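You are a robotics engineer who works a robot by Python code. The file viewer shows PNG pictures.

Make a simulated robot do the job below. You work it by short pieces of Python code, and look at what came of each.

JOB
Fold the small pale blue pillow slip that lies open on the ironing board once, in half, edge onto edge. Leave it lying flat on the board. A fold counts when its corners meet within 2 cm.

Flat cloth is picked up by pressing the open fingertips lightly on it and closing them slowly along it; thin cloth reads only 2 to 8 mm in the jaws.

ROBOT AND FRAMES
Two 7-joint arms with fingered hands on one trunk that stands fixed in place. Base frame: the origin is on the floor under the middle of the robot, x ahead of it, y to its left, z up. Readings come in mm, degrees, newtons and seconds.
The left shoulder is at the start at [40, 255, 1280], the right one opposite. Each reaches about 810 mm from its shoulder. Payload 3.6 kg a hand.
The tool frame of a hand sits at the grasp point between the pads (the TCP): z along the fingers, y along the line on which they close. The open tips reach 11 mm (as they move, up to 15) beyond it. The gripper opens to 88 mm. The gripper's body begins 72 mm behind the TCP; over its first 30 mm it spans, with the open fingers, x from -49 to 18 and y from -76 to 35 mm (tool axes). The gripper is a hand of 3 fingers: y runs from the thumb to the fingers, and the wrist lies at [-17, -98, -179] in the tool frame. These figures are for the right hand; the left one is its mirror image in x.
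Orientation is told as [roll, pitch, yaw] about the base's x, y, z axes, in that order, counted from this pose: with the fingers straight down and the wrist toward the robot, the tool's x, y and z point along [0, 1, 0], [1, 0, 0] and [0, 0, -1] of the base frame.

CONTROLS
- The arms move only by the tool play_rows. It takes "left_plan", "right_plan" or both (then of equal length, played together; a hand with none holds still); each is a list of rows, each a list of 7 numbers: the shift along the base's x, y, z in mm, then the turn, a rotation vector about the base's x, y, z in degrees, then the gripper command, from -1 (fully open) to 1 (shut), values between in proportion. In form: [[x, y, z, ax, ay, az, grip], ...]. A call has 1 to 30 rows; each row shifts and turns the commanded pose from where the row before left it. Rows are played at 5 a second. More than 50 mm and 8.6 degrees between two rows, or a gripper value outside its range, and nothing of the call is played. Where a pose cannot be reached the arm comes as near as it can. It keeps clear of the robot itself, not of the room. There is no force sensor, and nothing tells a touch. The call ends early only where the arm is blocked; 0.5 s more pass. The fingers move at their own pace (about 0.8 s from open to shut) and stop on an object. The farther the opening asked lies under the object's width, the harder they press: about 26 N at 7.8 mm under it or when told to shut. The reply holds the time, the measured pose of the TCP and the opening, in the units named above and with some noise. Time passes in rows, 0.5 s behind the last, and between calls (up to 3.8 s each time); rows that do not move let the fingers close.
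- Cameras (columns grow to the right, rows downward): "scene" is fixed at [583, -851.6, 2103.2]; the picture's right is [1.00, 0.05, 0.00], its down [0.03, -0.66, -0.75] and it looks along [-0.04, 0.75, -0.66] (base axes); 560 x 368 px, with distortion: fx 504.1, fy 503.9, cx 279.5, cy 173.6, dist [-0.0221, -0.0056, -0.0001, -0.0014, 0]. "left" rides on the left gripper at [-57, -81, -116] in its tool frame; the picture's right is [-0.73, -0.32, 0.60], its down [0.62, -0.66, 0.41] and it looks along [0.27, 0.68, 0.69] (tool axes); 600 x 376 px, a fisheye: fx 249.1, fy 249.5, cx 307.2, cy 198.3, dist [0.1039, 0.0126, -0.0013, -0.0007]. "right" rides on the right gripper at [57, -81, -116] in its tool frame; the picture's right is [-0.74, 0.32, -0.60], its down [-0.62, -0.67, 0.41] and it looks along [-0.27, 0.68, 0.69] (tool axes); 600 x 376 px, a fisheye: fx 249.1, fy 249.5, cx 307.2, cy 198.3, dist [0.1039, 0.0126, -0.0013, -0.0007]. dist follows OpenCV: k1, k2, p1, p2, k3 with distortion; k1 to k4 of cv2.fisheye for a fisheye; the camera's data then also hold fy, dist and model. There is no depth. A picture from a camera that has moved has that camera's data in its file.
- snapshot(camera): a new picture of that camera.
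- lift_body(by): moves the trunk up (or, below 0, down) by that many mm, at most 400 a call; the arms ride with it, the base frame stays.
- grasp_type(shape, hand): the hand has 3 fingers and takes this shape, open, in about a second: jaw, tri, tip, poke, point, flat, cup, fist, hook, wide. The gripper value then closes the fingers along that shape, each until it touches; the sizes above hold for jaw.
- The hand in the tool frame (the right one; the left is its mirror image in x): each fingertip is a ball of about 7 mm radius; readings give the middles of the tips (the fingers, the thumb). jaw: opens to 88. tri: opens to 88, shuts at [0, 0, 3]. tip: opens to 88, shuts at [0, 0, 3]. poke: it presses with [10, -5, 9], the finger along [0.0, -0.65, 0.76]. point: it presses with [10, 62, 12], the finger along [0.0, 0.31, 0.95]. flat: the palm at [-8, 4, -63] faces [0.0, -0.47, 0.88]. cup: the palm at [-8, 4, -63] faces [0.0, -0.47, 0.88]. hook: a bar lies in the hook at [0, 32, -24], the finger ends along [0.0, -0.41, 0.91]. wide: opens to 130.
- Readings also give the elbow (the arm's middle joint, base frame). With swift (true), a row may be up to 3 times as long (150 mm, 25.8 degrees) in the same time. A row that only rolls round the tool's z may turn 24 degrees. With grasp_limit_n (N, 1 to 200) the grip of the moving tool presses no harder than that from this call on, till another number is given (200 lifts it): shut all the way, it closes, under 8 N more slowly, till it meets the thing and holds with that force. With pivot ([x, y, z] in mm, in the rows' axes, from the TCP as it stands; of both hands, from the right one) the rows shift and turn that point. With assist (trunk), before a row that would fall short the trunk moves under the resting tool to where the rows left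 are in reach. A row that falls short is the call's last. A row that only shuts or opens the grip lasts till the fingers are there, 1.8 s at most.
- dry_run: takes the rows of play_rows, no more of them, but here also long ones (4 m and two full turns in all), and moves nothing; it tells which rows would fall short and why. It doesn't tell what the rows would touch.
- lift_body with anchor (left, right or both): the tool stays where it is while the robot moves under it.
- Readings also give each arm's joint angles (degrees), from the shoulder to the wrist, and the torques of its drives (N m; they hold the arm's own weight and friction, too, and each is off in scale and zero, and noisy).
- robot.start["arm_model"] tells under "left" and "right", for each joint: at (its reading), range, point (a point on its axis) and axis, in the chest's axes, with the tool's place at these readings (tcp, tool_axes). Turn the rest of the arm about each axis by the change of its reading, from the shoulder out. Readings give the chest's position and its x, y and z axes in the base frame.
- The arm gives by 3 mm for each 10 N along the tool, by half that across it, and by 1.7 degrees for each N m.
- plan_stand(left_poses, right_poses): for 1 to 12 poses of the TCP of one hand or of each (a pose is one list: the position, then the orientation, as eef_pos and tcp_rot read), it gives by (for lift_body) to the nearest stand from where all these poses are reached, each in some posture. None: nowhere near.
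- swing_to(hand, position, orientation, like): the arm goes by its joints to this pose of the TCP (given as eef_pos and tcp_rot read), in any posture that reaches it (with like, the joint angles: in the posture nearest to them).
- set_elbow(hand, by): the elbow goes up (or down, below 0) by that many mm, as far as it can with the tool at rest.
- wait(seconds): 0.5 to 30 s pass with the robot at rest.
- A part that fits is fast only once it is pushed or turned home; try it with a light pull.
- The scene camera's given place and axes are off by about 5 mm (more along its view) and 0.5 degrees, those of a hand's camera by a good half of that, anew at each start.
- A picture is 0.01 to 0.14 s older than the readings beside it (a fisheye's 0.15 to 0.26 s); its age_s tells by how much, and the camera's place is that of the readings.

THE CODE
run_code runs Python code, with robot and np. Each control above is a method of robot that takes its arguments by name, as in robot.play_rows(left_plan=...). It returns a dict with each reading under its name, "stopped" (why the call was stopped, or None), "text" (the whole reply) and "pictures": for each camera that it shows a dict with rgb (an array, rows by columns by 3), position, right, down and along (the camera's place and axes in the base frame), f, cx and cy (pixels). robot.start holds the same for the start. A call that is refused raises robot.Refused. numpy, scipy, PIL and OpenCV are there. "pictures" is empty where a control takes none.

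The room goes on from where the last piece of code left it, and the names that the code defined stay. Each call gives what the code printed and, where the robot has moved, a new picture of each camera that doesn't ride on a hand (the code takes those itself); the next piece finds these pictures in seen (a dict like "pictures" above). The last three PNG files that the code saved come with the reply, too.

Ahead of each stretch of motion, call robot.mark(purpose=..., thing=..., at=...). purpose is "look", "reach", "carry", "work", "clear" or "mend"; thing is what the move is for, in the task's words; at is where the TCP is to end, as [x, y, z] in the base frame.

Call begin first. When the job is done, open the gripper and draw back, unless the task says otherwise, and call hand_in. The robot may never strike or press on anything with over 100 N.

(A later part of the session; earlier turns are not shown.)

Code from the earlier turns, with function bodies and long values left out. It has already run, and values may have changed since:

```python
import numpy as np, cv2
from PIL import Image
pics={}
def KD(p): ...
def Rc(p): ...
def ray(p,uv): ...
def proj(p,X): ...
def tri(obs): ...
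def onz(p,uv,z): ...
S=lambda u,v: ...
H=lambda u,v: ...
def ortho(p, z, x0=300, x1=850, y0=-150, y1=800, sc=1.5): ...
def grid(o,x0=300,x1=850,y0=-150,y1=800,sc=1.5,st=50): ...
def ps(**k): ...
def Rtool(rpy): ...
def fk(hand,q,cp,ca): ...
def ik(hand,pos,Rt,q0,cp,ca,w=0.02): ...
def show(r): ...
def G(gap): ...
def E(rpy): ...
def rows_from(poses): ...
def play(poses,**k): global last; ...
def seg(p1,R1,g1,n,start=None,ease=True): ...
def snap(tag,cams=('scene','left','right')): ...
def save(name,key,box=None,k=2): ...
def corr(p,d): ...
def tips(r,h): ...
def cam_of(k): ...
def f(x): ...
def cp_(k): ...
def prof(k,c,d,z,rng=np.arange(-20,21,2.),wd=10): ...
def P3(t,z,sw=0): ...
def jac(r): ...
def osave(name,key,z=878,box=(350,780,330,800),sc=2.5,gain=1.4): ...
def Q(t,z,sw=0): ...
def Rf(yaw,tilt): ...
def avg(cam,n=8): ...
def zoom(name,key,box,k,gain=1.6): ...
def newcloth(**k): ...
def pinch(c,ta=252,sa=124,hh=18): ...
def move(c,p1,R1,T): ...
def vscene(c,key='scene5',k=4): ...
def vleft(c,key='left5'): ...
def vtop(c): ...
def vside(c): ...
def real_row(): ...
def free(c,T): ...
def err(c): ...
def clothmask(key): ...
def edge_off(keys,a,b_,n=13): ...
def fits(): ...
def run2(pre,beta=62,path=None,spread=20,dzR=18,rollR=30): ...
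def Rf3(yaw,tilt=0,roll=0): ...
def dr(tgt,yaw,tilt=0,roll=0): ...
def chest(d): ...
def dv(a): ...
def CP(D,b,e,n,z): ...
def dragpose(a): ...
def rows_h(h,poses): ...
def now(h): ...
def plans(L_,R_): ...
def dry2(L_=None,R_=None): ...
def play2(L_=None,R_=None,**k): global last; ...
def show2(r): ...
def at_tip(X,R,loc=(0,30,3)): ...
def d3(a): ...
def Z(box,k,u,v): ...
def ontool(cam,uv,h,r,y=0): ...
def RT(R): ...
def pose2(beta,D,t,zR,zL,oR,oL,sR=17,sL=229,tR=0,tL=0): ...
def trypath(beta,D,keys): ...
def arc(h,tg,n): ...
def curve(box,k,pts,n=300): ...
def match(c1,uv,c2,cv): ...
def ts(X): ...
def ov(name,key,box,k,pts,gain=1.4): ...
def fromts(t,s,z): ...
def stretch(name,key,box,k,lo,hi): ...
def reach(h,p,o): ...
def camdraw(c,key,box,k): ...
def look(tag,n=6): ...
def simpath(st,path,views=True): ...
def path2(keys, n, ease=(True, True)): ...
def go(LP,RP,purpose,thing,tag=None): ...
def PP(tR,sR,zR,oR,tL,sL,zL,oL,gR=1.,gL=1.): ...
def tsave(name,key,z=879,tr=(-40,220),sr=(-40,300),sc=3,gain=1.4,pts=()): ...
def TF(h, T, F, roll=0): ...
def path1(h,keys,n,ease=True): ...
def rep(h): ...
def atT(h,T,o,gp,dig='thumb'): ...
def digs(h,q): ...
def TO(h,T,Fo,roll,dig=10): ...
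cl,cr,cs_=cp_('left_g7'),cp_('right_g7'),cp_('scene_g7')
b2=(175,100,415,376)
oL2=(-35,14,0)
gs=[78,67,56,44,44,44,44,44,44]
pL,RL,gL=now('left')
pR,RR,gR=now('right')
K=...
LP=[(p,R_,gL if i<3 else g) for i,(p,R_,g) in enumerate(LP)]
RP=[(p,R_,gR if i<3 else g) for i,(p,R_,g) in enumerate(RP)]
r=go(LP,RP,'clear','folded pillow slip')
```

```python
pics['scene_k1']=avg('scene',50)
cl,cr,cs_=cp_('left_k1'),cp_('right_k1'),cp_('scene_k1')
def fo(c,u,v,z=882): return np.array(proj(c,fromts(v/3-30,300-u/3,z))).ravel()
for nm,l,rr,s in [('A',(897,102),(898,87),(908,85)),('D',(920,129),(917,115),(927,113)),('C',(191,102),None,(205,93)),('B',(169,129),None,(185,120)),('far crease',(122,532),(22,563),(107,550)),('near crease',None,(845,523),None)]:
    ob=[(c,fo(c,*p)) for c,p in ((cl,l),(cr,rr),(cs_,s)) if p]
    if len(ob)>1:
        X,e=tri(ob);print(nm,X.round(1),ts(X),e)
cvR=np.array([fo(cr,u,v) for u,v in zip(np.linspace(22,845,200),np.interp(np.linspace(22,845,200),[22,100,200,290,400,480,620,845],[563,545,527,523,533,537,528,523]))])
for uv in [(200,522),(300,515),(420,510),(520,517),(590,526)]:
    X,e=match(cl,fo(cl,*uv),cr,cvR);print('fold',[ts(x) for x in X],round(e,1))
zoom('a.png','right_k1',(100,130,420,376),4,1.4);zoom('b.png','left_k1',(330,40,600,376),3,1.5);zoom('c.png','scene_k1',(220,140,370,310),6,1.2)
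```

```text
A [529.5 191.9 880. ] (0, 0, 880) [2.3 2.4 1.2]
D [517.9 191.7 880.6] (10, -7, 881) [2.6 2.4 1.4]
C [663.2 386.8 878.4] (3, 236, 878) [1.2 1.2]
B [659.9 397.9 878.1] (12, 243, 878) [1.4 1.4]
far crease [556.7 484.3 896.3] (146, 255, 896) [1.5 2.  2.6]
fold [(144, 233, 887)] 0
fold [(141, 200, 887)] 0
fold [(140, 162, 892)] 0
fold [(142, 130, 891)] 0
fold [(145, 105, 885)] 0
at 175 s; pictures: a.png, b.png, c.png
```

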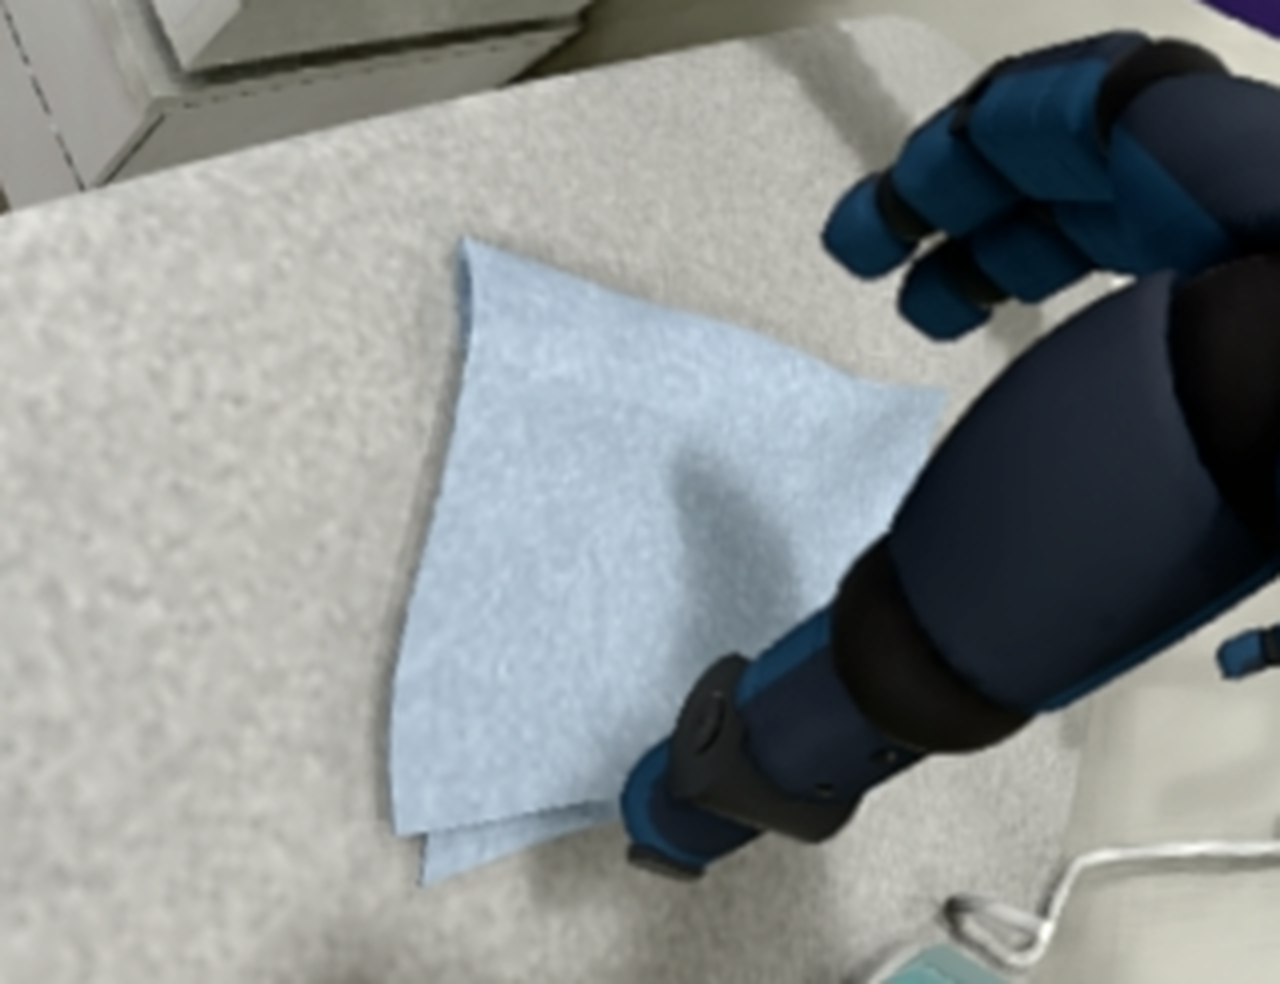

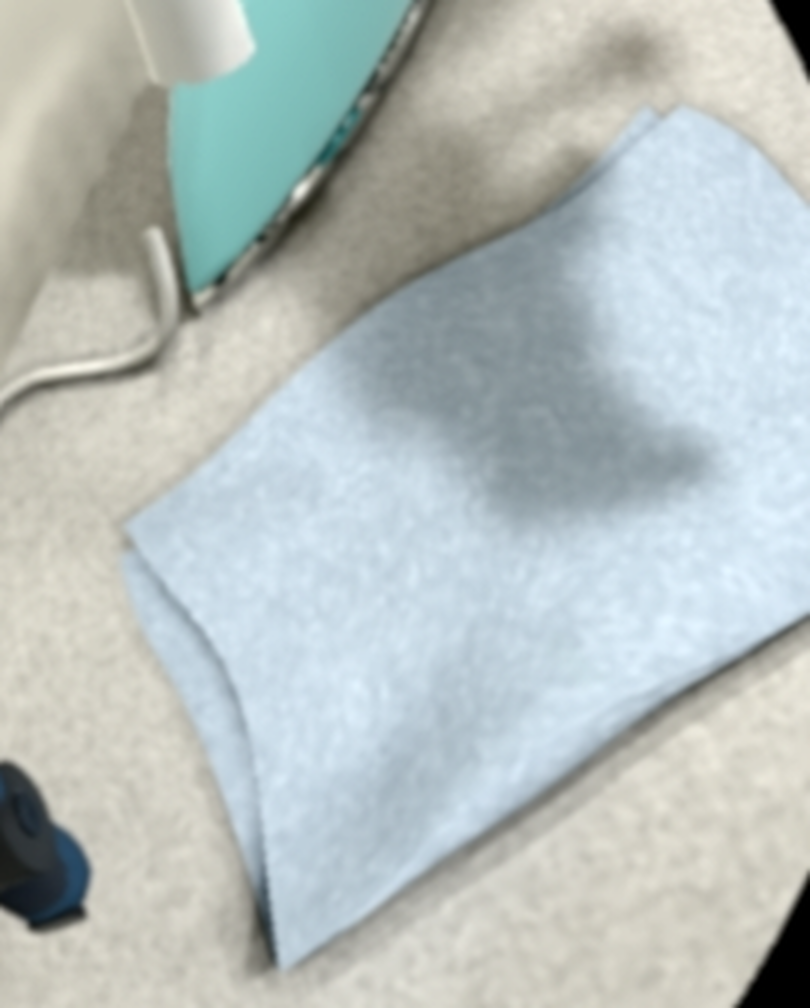

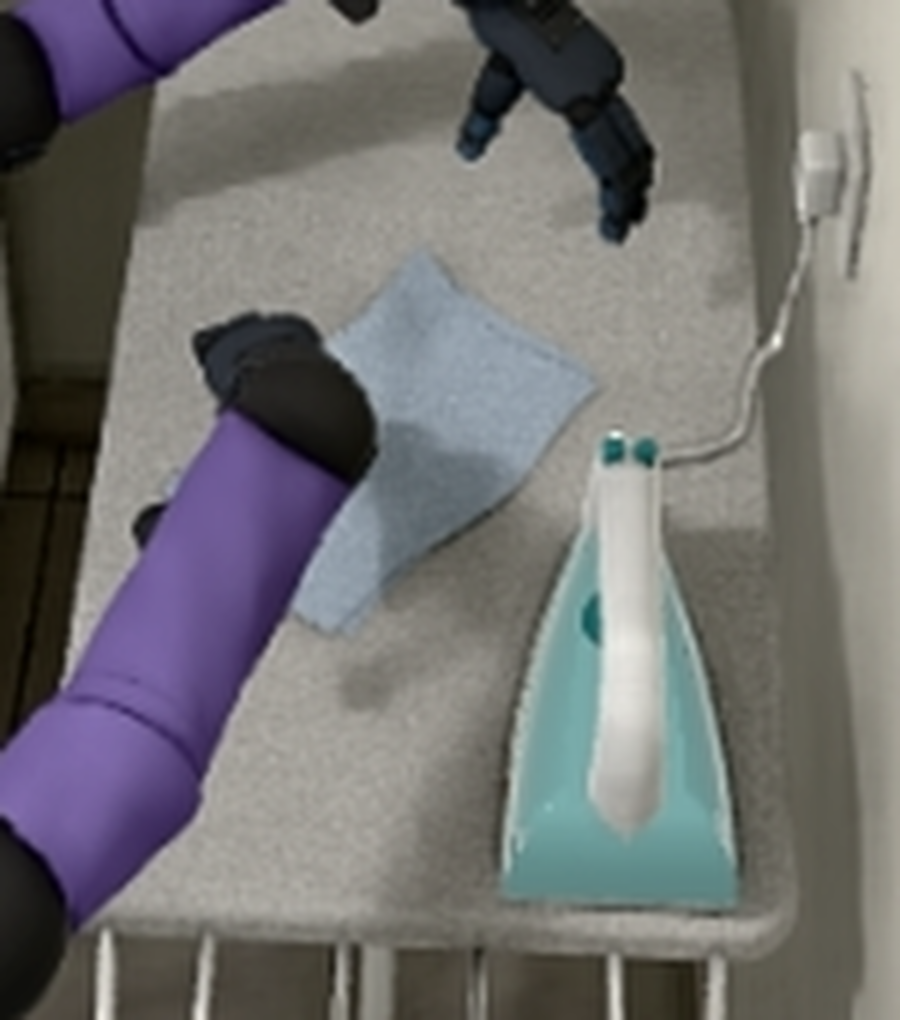

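```python
oP=(-34,-13,0)
K=[atT('left',(128,249,925),(-34,-10,0),88),atT('left',(134,243,903),oP,88),atT('left',(137,243,889.5),oP,88)]
LP=path1('left',K,9)
LP+=[atT('left',(139,244,889),oP,88),atT('left',(141,245,889),oP,88),atT('left',(141,245,889),oP,88)]
LP+=[atT('left',(141,245+0.15*d,889+d),(-34,-13+d*0.1,0),88) for d in (5,15,32,55,78,92)]
print([digs('left',q)[0] for q in LP])
r=go(LP,None,'work','pillow slip, press the crease flat')
if r:
    look('_k2',4);look('_k2',24)
    tsave('b.png','right_k2',z=882,tr=(-30,190),gain=1.5);tsave('a.png','left_k2',z=882,tr=(-30,190),gain=1.5);tsave('c.png','scene_k2',z=882,tr=(-30,190),gain=1.5)
```

```text
[(115, 258, 978), (117, 257, 969), (120, 255, 957), (123, 253, 944), (126, 250, 932), (130, 247, 919), (133, 244, 908), (135, 243, 898), (137, 243, 889), (139, 244, 889), (141, 245, 889), (141, 245, 889), (141, 246, 894), (141, 247, 904), (141, 250, 921), (141, 253, 944), (141, 257, 967), (141, 259, 981)]
t 178.6 stopped None chest [71.7, 1.9, 1106.5]
left [606.1, 456.1, 987.0] cmd [606.4 457.1 983.6] [-0.3, -3.7, -33.9] gap 88.0 elbow [274.6, 484.7, 1014.4]
   q [66.4, 49.2, -13.2, 73.5, 71.8, -91.5, -30.7] tq [12.13, 5.43, 3.48, 2.83, 0.16, 0.27, 0.01]
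right [487.6, 227.3, 984.5] cmd [487.8 227.6 985. ] [-14.7, -12.2, 112.3] gap 87.4 elbow [392.2, -168.7, 1128.1]
   q [104.8, -9.9, -89.7, 61.6, 121.6, -46.8, -54.9] tq [17.98, 0.14, 6.52, -0.31, 0.41, 0.36, -0.01]
at 179 s; pictures: scene, b.png, a.png, c.png
```

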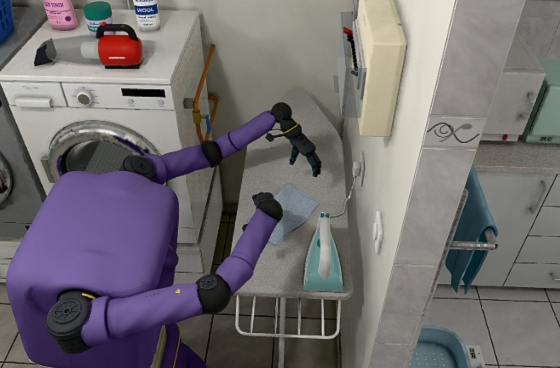

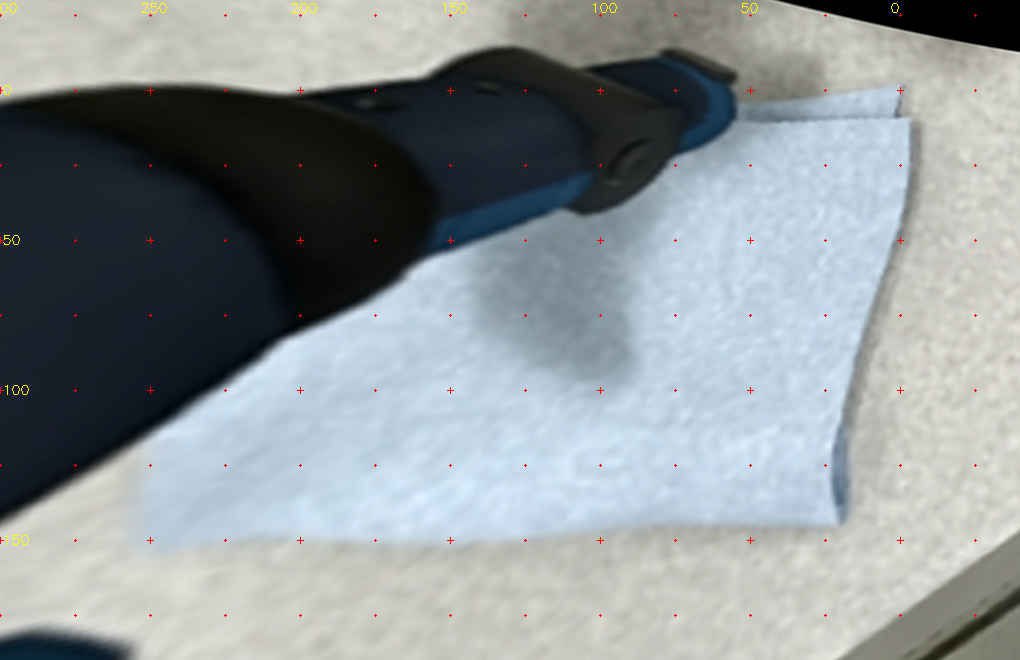

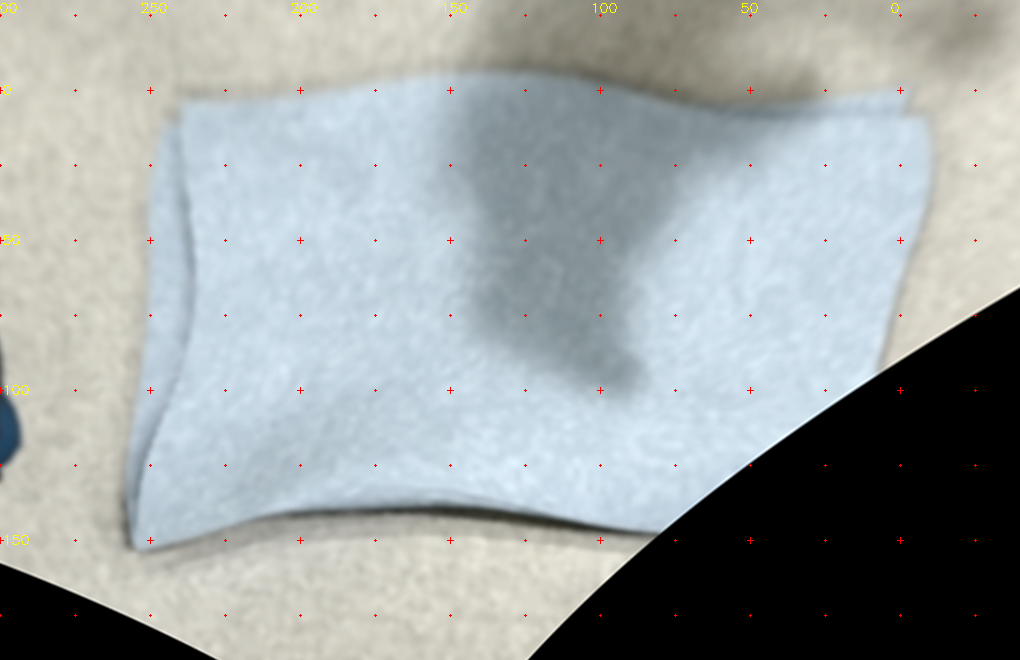

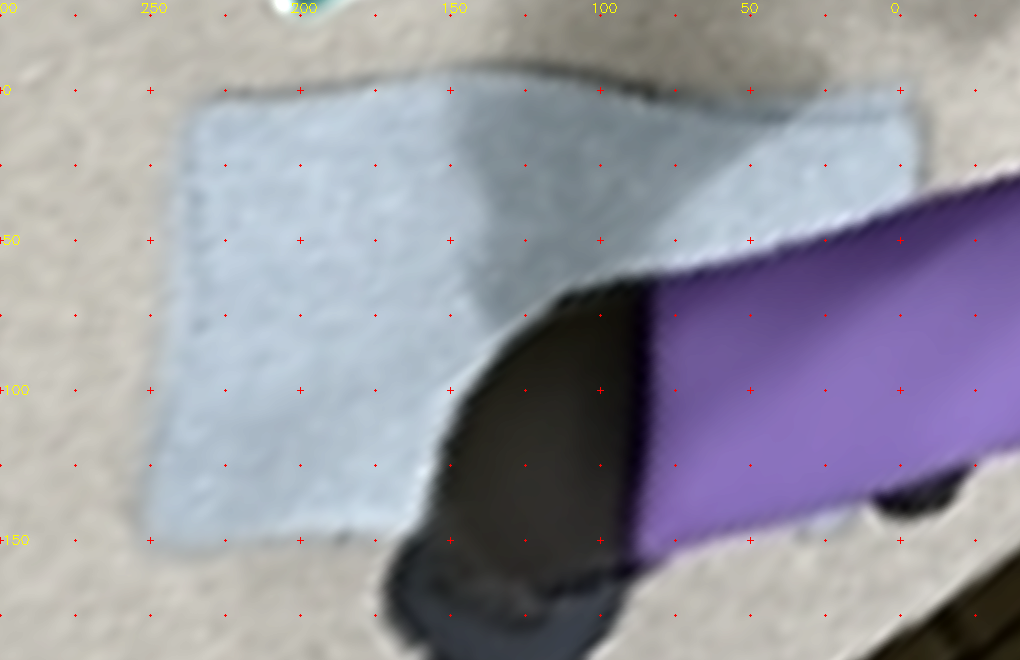

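```python
cl,cr,cs_=cp_('left_k2'),cp_('right_k2'),cp_('scene_k2')
us=np.linspace(140,845,200);cvR=np.array([fo(cr,u,v) for u,v in zip(us,np.interp(us,[140,240,330,440,520,600,700,845],[552,541,543,546,540,530,523,524]))])
for uv in [(145,549),(220,528),(290,512),(420,505),(500,512),(580,524),(650,532)]:
    X,e=match(cl,fo(cl,*uv),cr,cvR);print('fold',[ts(x) for x in X],round(e,1))
stretch('a.png','right_k2',(190,170,360,290),6,80,190);stretch('b.png','left_k2',(390,190,600,376),5,70,170)
```

```text
fold [(153, 251, 883)] 0.1
fold [(147, 226, 890)] 0
fold [(142, 203, 893)] 0
fold [(141, 163, 896)] 0
fold [(143, 137, 894)] 0
fold [(145, 109, 887)] 0
fold [(147, 82, 880)] 0
at 179 s; pictures: a.png, b.png
```

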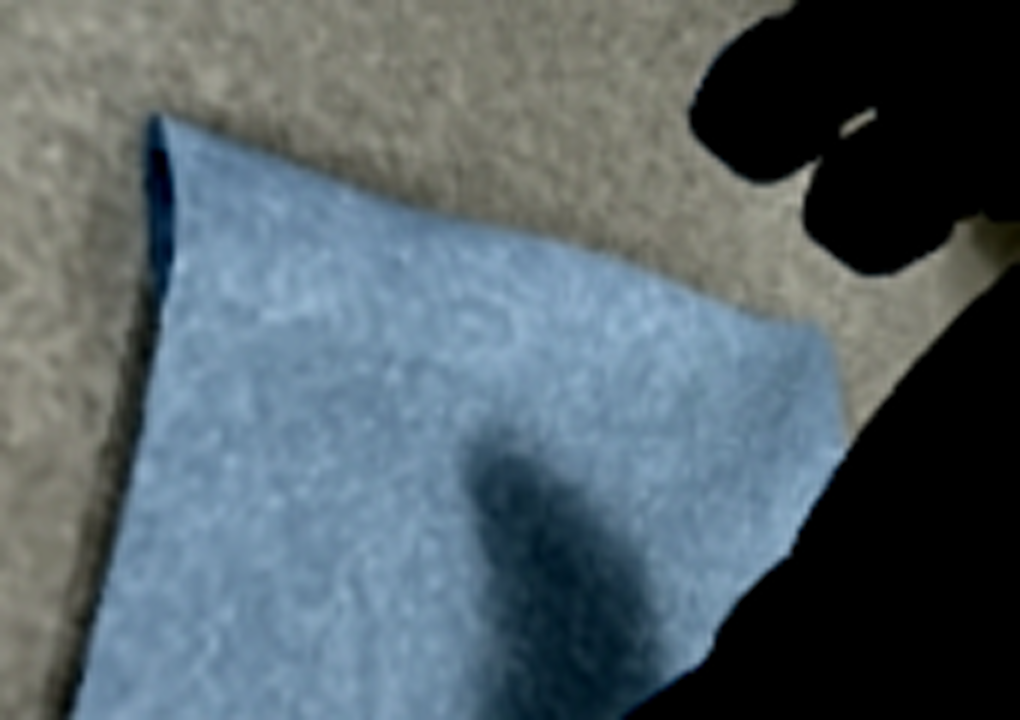

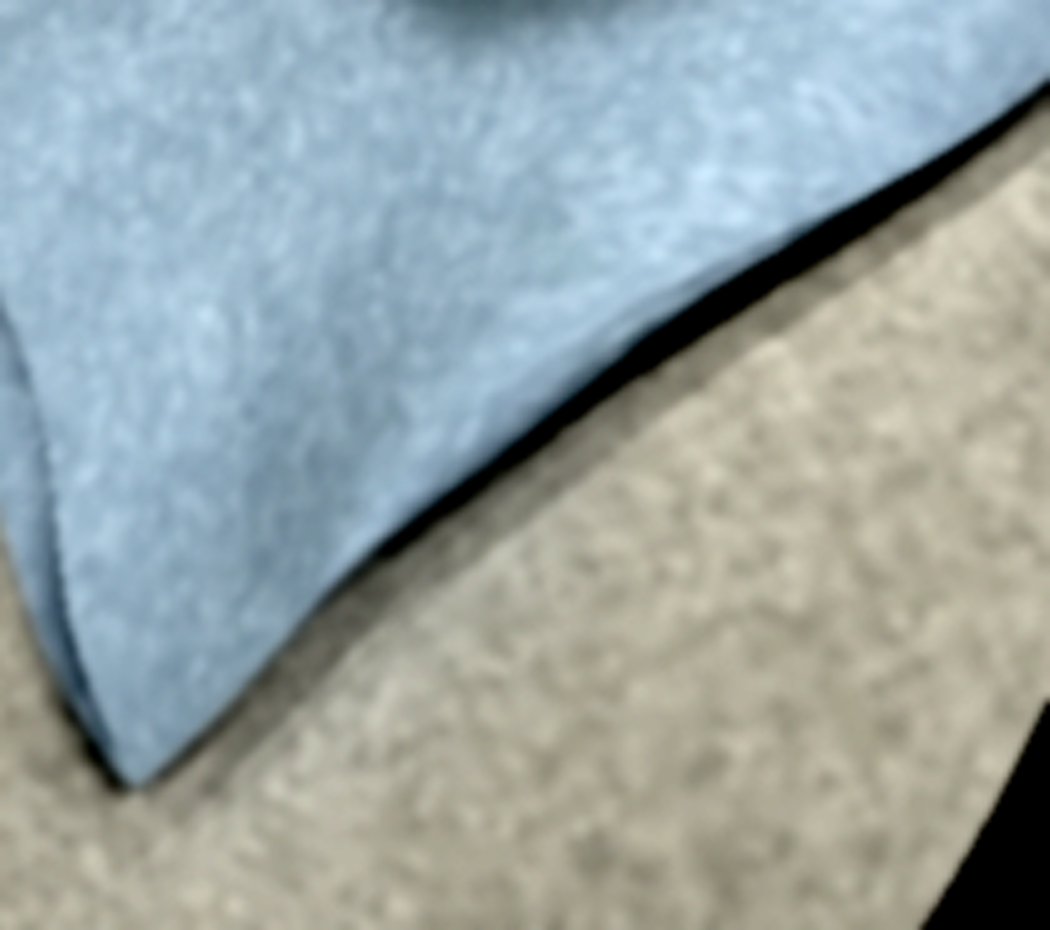

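```python
K=[atT('left',(134,200,935),(-34,-10,0),88),atT('left',(131,172,906),oP,88),atT('left',(132,168,889.5),oP,88)]
LP=path1('left',K,11)
LP+=[atT('left',(134.5,168,889),oP,88),atT('left',(137.5,168,889),oP,88),atT('left',(140,168,889),oP,88),atT('left',(140,168,889),oP,88)]
LP+=[atT('left',(140+0.05*d,168+0.007*d*d,889+d),(-34,-13+d*0.08,0),88) for d in (5,15,32,55,78,98,110)]
print([digs('left',q)[0] for q in LP])
r=go(LP,None,'work','pillow slip, press the crease flat')
if r:
    look('_k3',4);look('_k3',24)
    tsave('b.png','right_k3',z=882,tr=(-30,190),gain=1.5);tsave('a.png','left_k3',z=882,tr=(-30,190),gain=1.5);tsave('c.png','scene_k3',z=882,tr=(-30,190),gain=1.5)
```

```text
[(140, 252, 977), (139, 244, 971), (138, 234, 964), (137, 224, 955), (135, 213, 946), (134, 202, 937), (133, 191, 927), (131, 180, 917), (131, 173, 908), (131, 170, 898), (132, 168, 890), (134, 168, 889), (137, 168, 889), (140, 168, 889), (140, 168, 889), (140, 168, 894), (141, 170, 904), (142, 175, 921), (143, 189, 944), (144, 211, 967), (145, 235, 987), (146, 253, 999)]
t 183.3 stopped None chest [71.8, 1.9, 1106.4]
left [598.5, 453.4, 1004.7] cmd [ 599.2  454.7 1002. ] [-0.2, -4.2, -34.3] gap 81.6 elbow [275.1, 492.2, 1018.6]
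   q [67.4, 50.5, -13.5, 75.5, 73.5, -92.7, -29.1] tq [11.5, 5.63, 3.69, 2.82, 0.18, 0.43, 0.08]
right [487.6, 227.4, 984.4] cmd [487.8 227.6 985. ] [-14.7, -12.2, 112.3] gap 87.4 elbow [392.2, -168.7, 1128.1]
   q [104.8, -9.9, -89.7, 61.6, 121.6, -46.8, -54.8] tq [18.21, 0.1, 6.71, -0.35, 0.43, 0.35, 0.01]
at 189 s; pictures: scene, b.png, a.png, c.png
```

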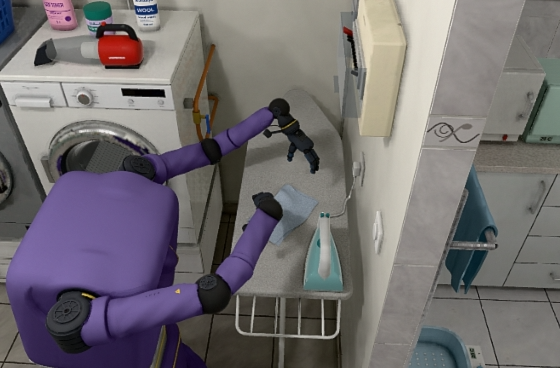

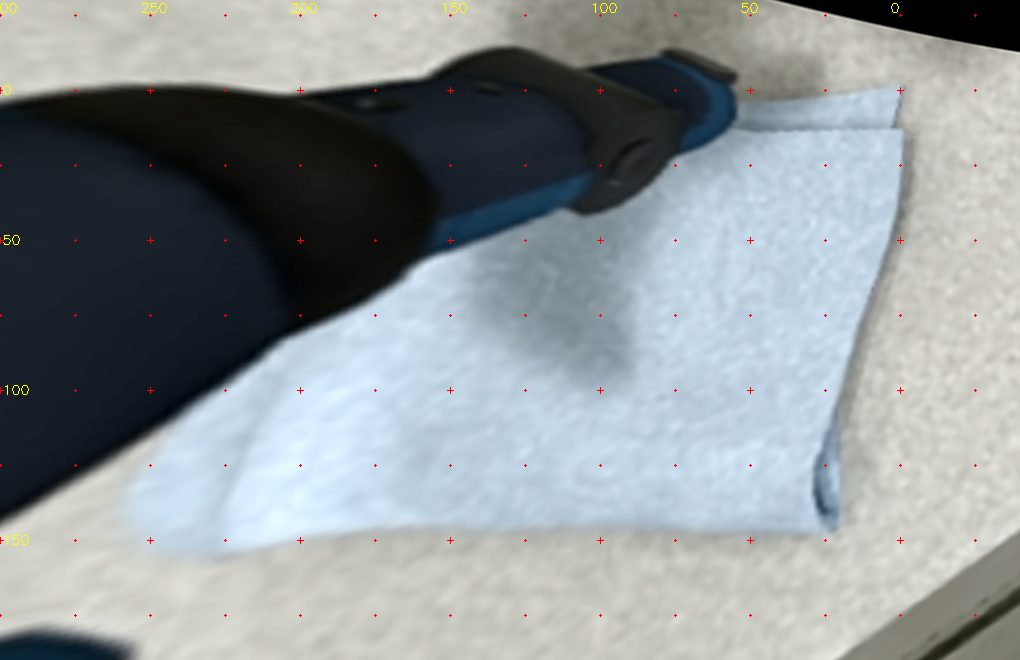

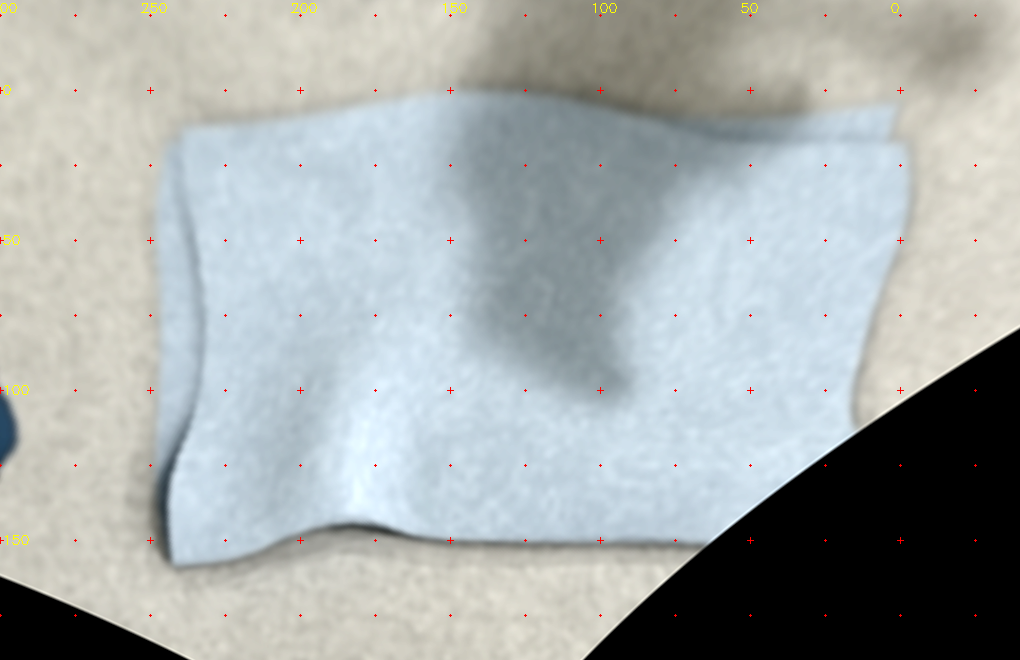

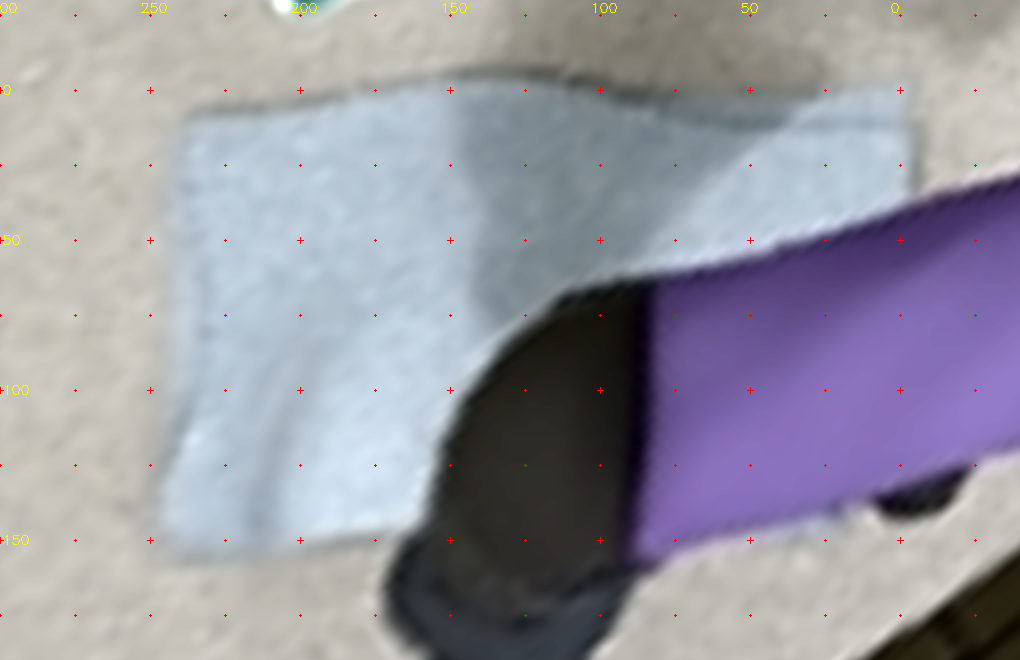

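```python
pics['right_k3']=avg('right',40);pics['left_k3']=avg('left',24)
cl,cr,cs_=cp_('left_k3'),cp_('right_k3'),cp_('scene_k3')
us=np.linspace(160,838,200);cvR=np.array([fo(cr,u,v) for u,v in zip(us,np.interp(us,[160,220,300,380,450,600,750,838],[555,556,540,527,526,528,532,530]))])
for uv in [(175,564),(235,556),(290,535),(345,523),(400,531),(450,540),(600,542)]:
    X,e=match(cl,fo(cl,*uv),cr,cvR);print('fold',[ts(x) for x in X],round(e,1))
stretch('a.png','right_k3',(190,170,360,290),6,80,190);stretch('b.png','left_k3',(390,150,600,376),5,70,170)
for c in ('left','right'):
    print([ (k,np.round(v,1)) for k,v in pics[c+'_k3'].items() if k=='position'])
```

```text
fold [(158, 242, 879)] 0
fold [(155, 222, 881)] 0
fold [(149, 203, 886)] 0
fold [(145, 185, 887)] 0
fold [(147, 167, 881)] 0
fold [(149, 149, 877)] 0
fold [(150, 98, 877)] 0
[('position', array([ 492.2,  455.8, 1113.9]))]
[('position', array([ 448.8,  103.1, 1062.7]))]
at 196 s; pictures: a.png, b.png
```

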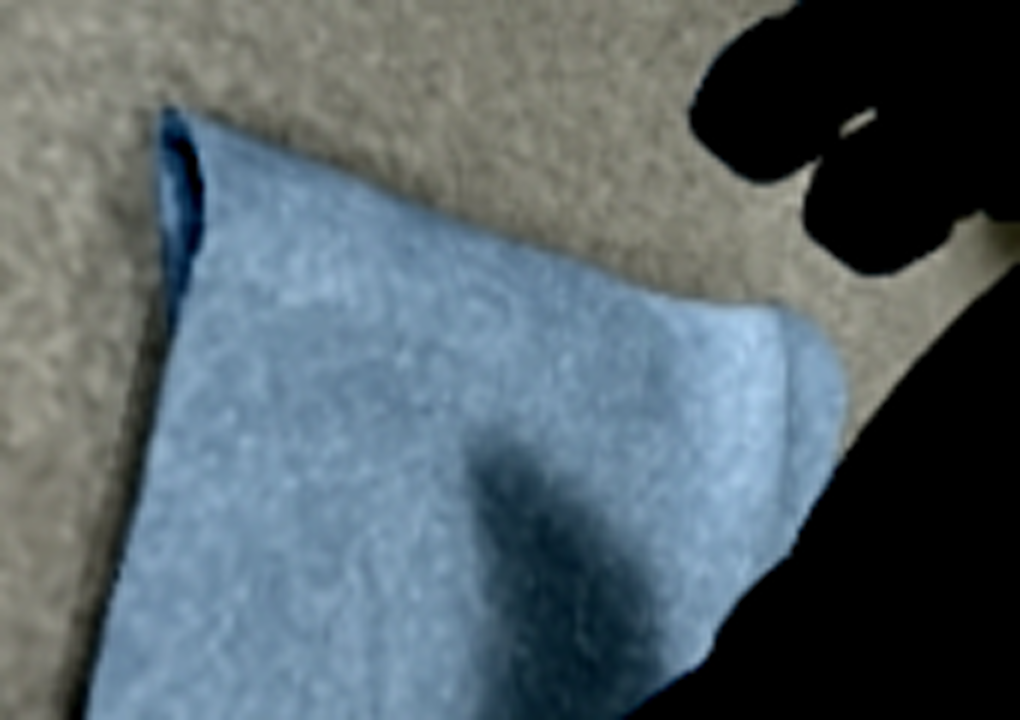

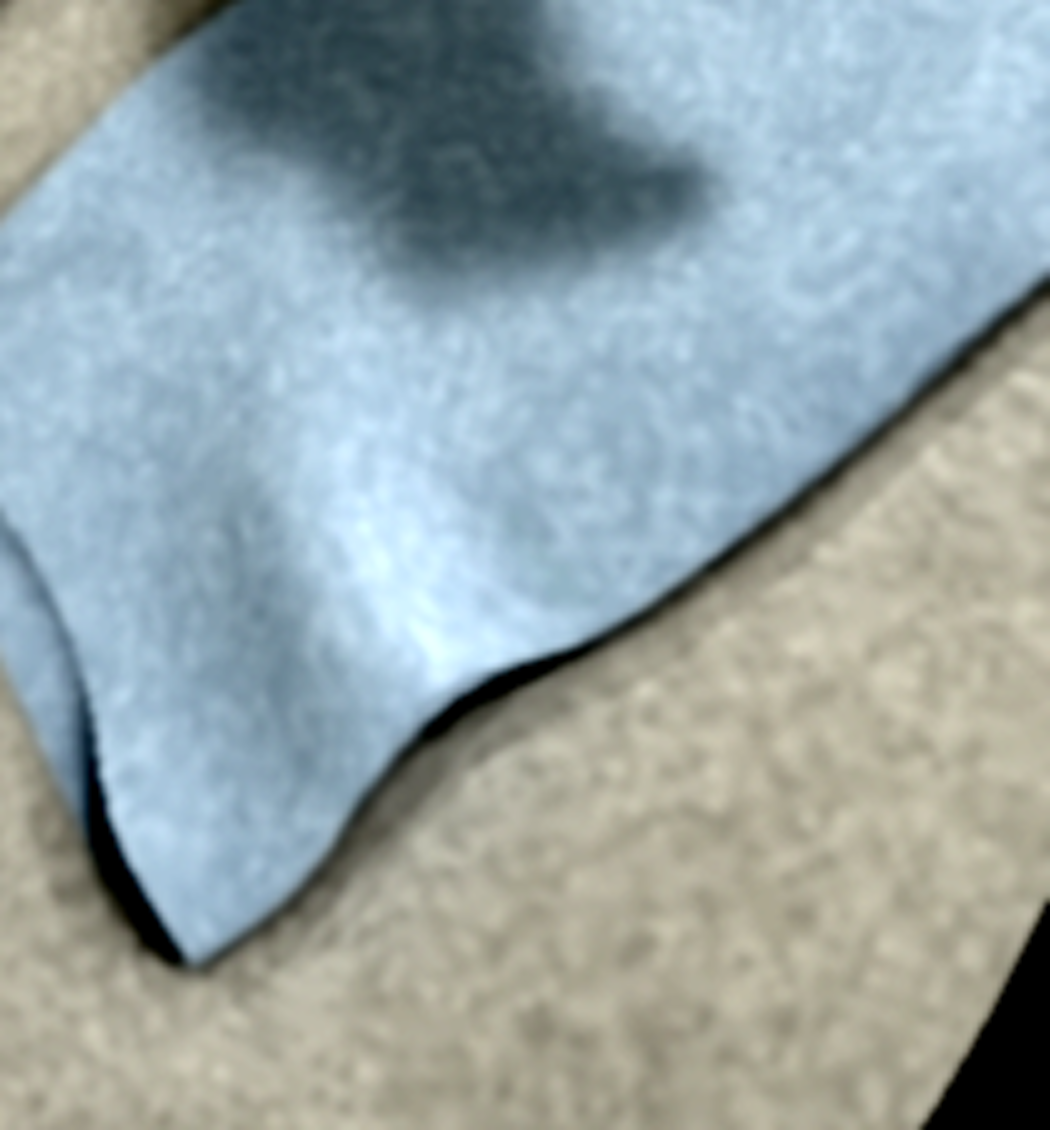

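```python
oQ=(115,-15,-26)
K=[(atT('left',(139,236,945),(-34,-10,0),88),atT('right',(30,12,935),(114,-14,-23),88)),(atT('left',(137,227,908),oP,88),atT('right',(35,23,905),oQ,88)),(atT('left',(137,226,889.5),oP,88),atT('right',(35,24,888),oQ,88))]
LP,RP=path2(K,11)
for a in (0.2,0.5,0.8,1,1):
    LP.append(atT('left',(137,226+12*a,889),oP,88));RP.append(atT('right',(35-11*a,24,887.5),oQ,88))
for d in (5,15,32,55,78,98,110):
    LP.append(atT('left',(137,238+0.002*d*d,889+d),(-34,-13+d*0.08,0),88));RP.append(atT('right',(24-0.001*d*d,24-0.004*d*d,887.5+d*0.9),(115-d*0.03,-15+d*0.03,-26+d*0.09),88))
print([digs('right',q)[0] for q in RP]);print(digs('right',RP[12]))
r=go(LP,RP,'work','pillow slip, smooth the fold')
if r:
    look('_k4',4);look('_k4',24)
    tsave('b.png','right_k4',z=882,tr=(-30,190),gain=1.5);tsave('a.png','left_k4',z=882,tr=(-30,190),gain=1.5);tsave('c.png','scene_k4',z=882,tr=(-30,190),gain=1.5)
```

```text
[(15, -15, 967), (18, -9, 962), (22, -2, 955), (26, 4, 947), (29, 10, 939), (31, 15, 929), (33, 19, 920), (35, 22, 910), (35, 23, 902), (35, 24, 894), (35, 24, 888), (33, 24, 888), (30, 24, 888), (26, 24, 888), (24, 24, 888), (24, 24, 888), (24, 24, 892), (24, 23, 901), (23, 20, 916), (21, 12, 937), (18, 0, 958), (14, -14, 976), (12, -24, 986)]
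[(30, 24, 888), (122, 67, 909), (111, 82, 918)]
t 202.7 stopped None chest [72.5, 2.5, 1105.6]
left [611.3, 456.4, 1005.5] cmd [ 611.6  457.6 1002. ] [0.0, -4.1, -34.2] gap 81.6 elbow [285.0, 484.1, 1026.4]
   q [70.7, 48.8, -15.2, 71.1, 71.9, -92.5, -31.2] tq [11.93, 5.53, 3.76, 3.06, 0.28, 0.29, 0.09]
right [486.2, 224.4, 999.7] cmd [485.2 224.2 999.9] [-16.2, -11.8, 112.2] gap 82.9 elbow [388.1, -177.3, 1143.4]
   q [107.5, -8.5, -90.1, 64.6, 121.2, -45.6, -52.4] tq [17.68, -0.12, 6.6, -0.65, 0.39, 0.37, -0.09]
at 208 s; pictures: scene, b.png, a.png, c.png
```

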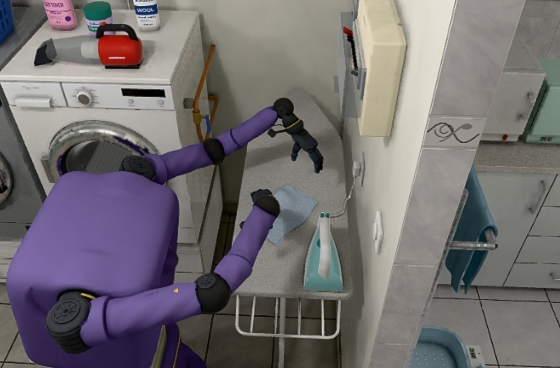

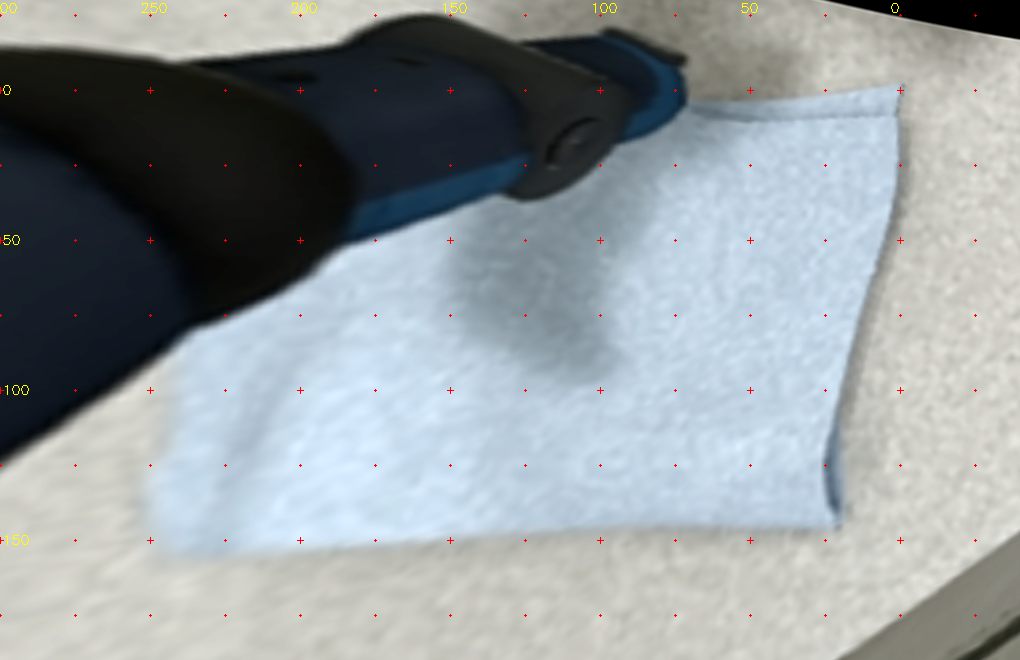

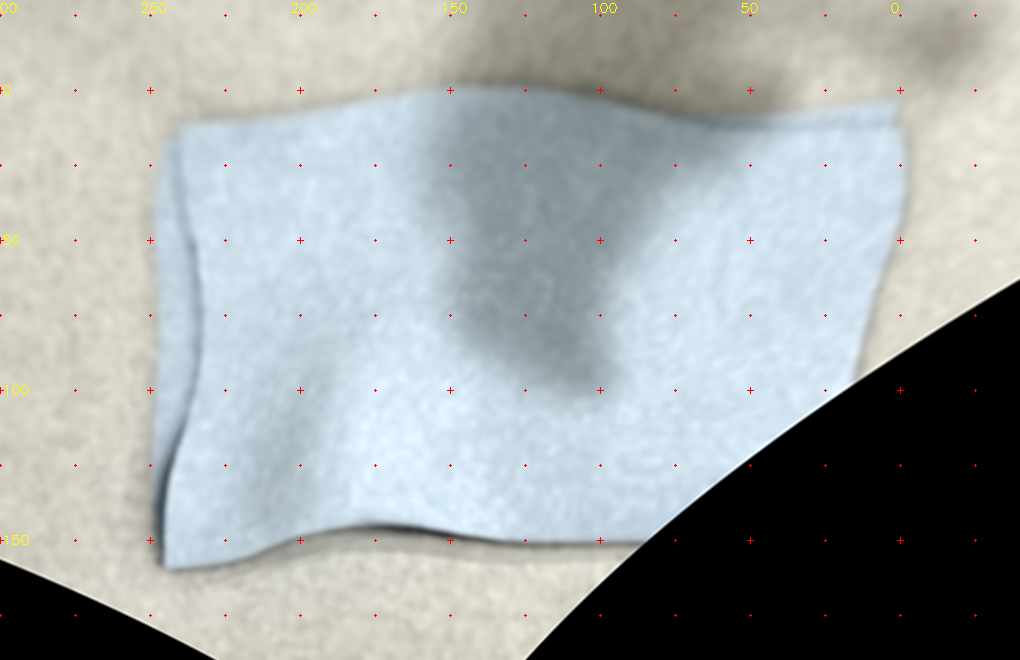

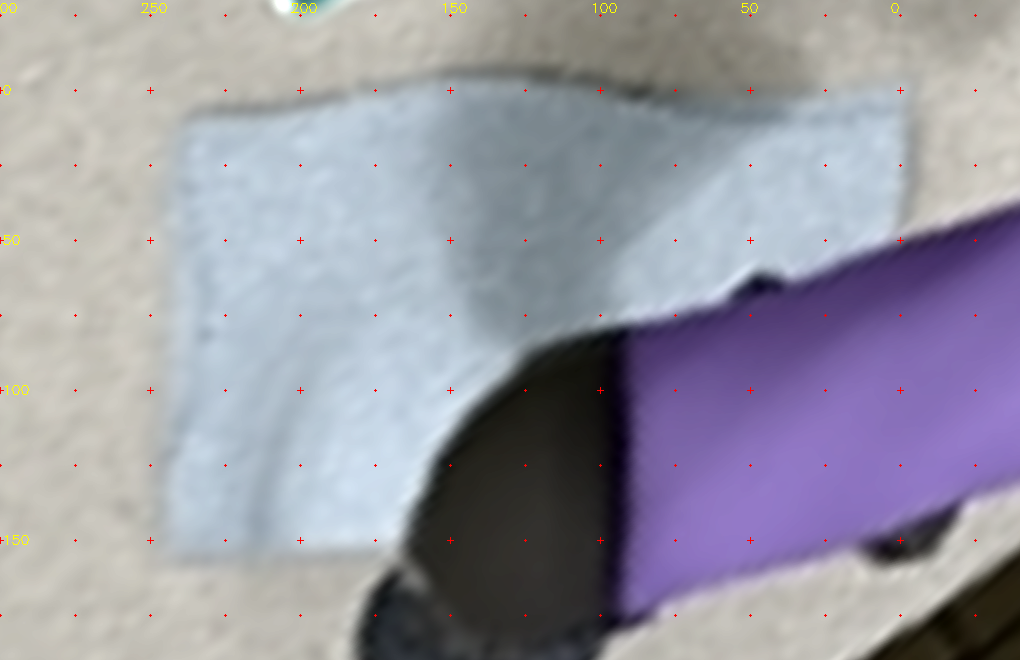

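```python
import inspect
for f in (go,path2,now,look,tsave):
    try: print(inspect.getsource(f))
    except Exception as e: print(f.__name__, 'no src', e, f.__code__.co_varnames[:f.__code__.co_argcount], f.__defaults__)
print(now('left')); print(now('right'))
pL=np.array([500,520,1080.]); pR=np.array([400,60,1070.])
LP,RP=path2([((pL,Rf3(-34,-4,0),-1.),(pR,Rf3(98,-8,-8),-1.))],7)
print(np.round(LP,1)); print(np.round(RP,1))
r=robot.dry_run(left_plan=np.array(LP).tolist(),right_plan=np.array(RP).tolist()); print(r['text'])
```

```text
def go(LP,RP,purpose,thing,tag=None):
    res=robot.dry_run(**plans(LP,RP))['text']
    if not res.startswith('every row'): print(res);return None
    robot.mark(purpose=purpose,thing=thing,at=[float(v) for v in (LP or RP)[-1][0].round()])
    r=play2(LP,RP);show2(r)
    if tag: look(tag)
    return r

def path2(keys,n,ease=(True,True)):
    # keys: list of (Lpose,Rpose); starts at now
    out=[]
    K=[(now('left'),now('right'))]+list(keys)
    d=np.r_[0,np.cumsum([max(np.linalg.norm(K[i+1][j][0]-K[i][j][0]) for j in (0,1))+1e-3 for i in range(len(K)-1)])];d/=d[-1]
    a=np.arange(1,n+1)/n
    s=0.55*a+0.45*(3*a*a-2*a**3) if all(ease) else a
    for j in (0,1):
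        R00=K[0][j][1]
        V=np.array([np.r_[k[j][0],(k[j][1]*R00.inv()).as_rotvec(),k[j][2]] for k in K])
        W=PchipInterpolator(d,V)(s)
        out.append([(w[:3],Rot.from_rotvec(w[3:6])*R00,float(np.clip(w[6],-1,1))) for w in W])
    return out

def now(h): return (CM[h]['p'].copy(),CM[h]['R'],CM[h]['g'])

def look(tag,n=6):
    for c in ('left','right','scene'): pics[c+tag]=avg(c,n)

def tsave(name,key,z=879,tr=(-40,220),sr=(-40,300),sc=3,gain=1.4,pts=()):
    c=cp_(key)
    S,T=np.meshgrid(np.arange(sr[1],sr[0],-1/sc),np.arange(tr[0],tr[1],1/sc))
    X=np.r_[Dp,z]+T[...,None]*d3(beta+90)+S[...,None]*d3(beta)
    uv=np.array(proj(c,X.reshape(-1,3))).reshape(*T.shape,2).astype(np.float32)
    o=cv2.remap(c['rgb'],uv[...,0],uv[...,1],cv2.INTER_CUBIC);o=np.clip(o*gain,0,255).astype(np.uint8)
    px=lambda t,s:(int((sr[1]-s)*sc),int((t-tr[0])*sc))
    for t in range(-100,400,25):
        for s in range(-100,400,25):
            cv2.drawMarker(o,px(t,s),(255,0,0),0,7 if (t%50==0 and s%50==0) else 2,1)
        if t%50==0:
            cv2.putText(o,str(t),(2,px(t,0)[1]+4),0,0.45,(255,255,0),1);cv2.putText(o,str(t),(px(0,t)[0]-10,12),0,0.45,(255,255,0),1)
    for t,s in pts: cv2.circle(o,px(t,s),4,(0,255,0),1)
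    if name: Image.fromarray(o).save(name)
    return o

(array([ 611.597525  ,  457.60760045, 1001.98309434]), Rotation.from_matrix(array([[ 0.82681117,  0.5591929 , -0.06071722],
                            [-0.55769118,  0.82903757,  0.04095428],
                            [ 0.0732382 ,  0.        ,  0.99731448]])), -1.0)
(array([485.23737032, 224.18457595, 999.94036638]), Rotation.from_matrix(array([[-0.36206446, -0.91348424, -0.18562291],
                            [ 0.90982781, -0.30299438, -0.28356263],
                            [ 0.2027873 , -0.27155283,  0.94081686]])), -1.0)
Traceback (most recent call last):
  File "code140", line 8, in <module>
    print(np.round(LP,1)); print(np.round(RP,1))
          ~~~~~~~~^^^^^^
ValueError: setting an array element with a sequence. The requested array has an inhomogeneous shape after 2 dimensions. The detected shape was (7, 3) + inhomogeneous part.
at 208 s; pictures: none, as the robot has not moved
```

```python
r=go(LP,RP,'clear','folded pillow slip','_fin')
if r is not None:
    tsave('a.png','scene_fin',z=882,tr=(-50,190))
    Image.fromarray(np.clip(pics['scene_fin']['rgb'],0,255).astype(np.uint8)).resize((1120,736),Image.BICUBIC).save('b.png')
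    Image.fromarray(np.hstack([np.clip(pics[c+'_fin']['rgb'],0,255).astype(np.uint8) for c in ('left','right')])).save('c.png')
```

```text
t 211.9 stopped None chest [70.9, 2.4, 1106.4]
left [498.5, 519.6, 1084.0] cmd [ 500.  520. 1080.] [0.0, -4.1, -34.2] gap 81.6 elbow [210.1, 540.6, 1059.4]
   q [66.5, 66.2, -6.2, 81.2, 87.2, -102.4, -28.3] tq [9.4, 6.39, 3.34, 1.54, 0.18, 0.27, 0.01]
right [400.3, 58.7, 1072.8] cmd [ 400.   60. 1070.] [-8.0, -8.3, 98.0] gap 82.9 elbow [350.1, -350.4, 1242.8]
   q [128.2, 22.9, -95.9, 109.6, 121.0, -40.9, -17.9] tq [14.52, -0.46, 6.95, -2.35, 0.26, 0.37, -0.09]
at 213 s; pictures: scene, a.png, b.png, c.png
```

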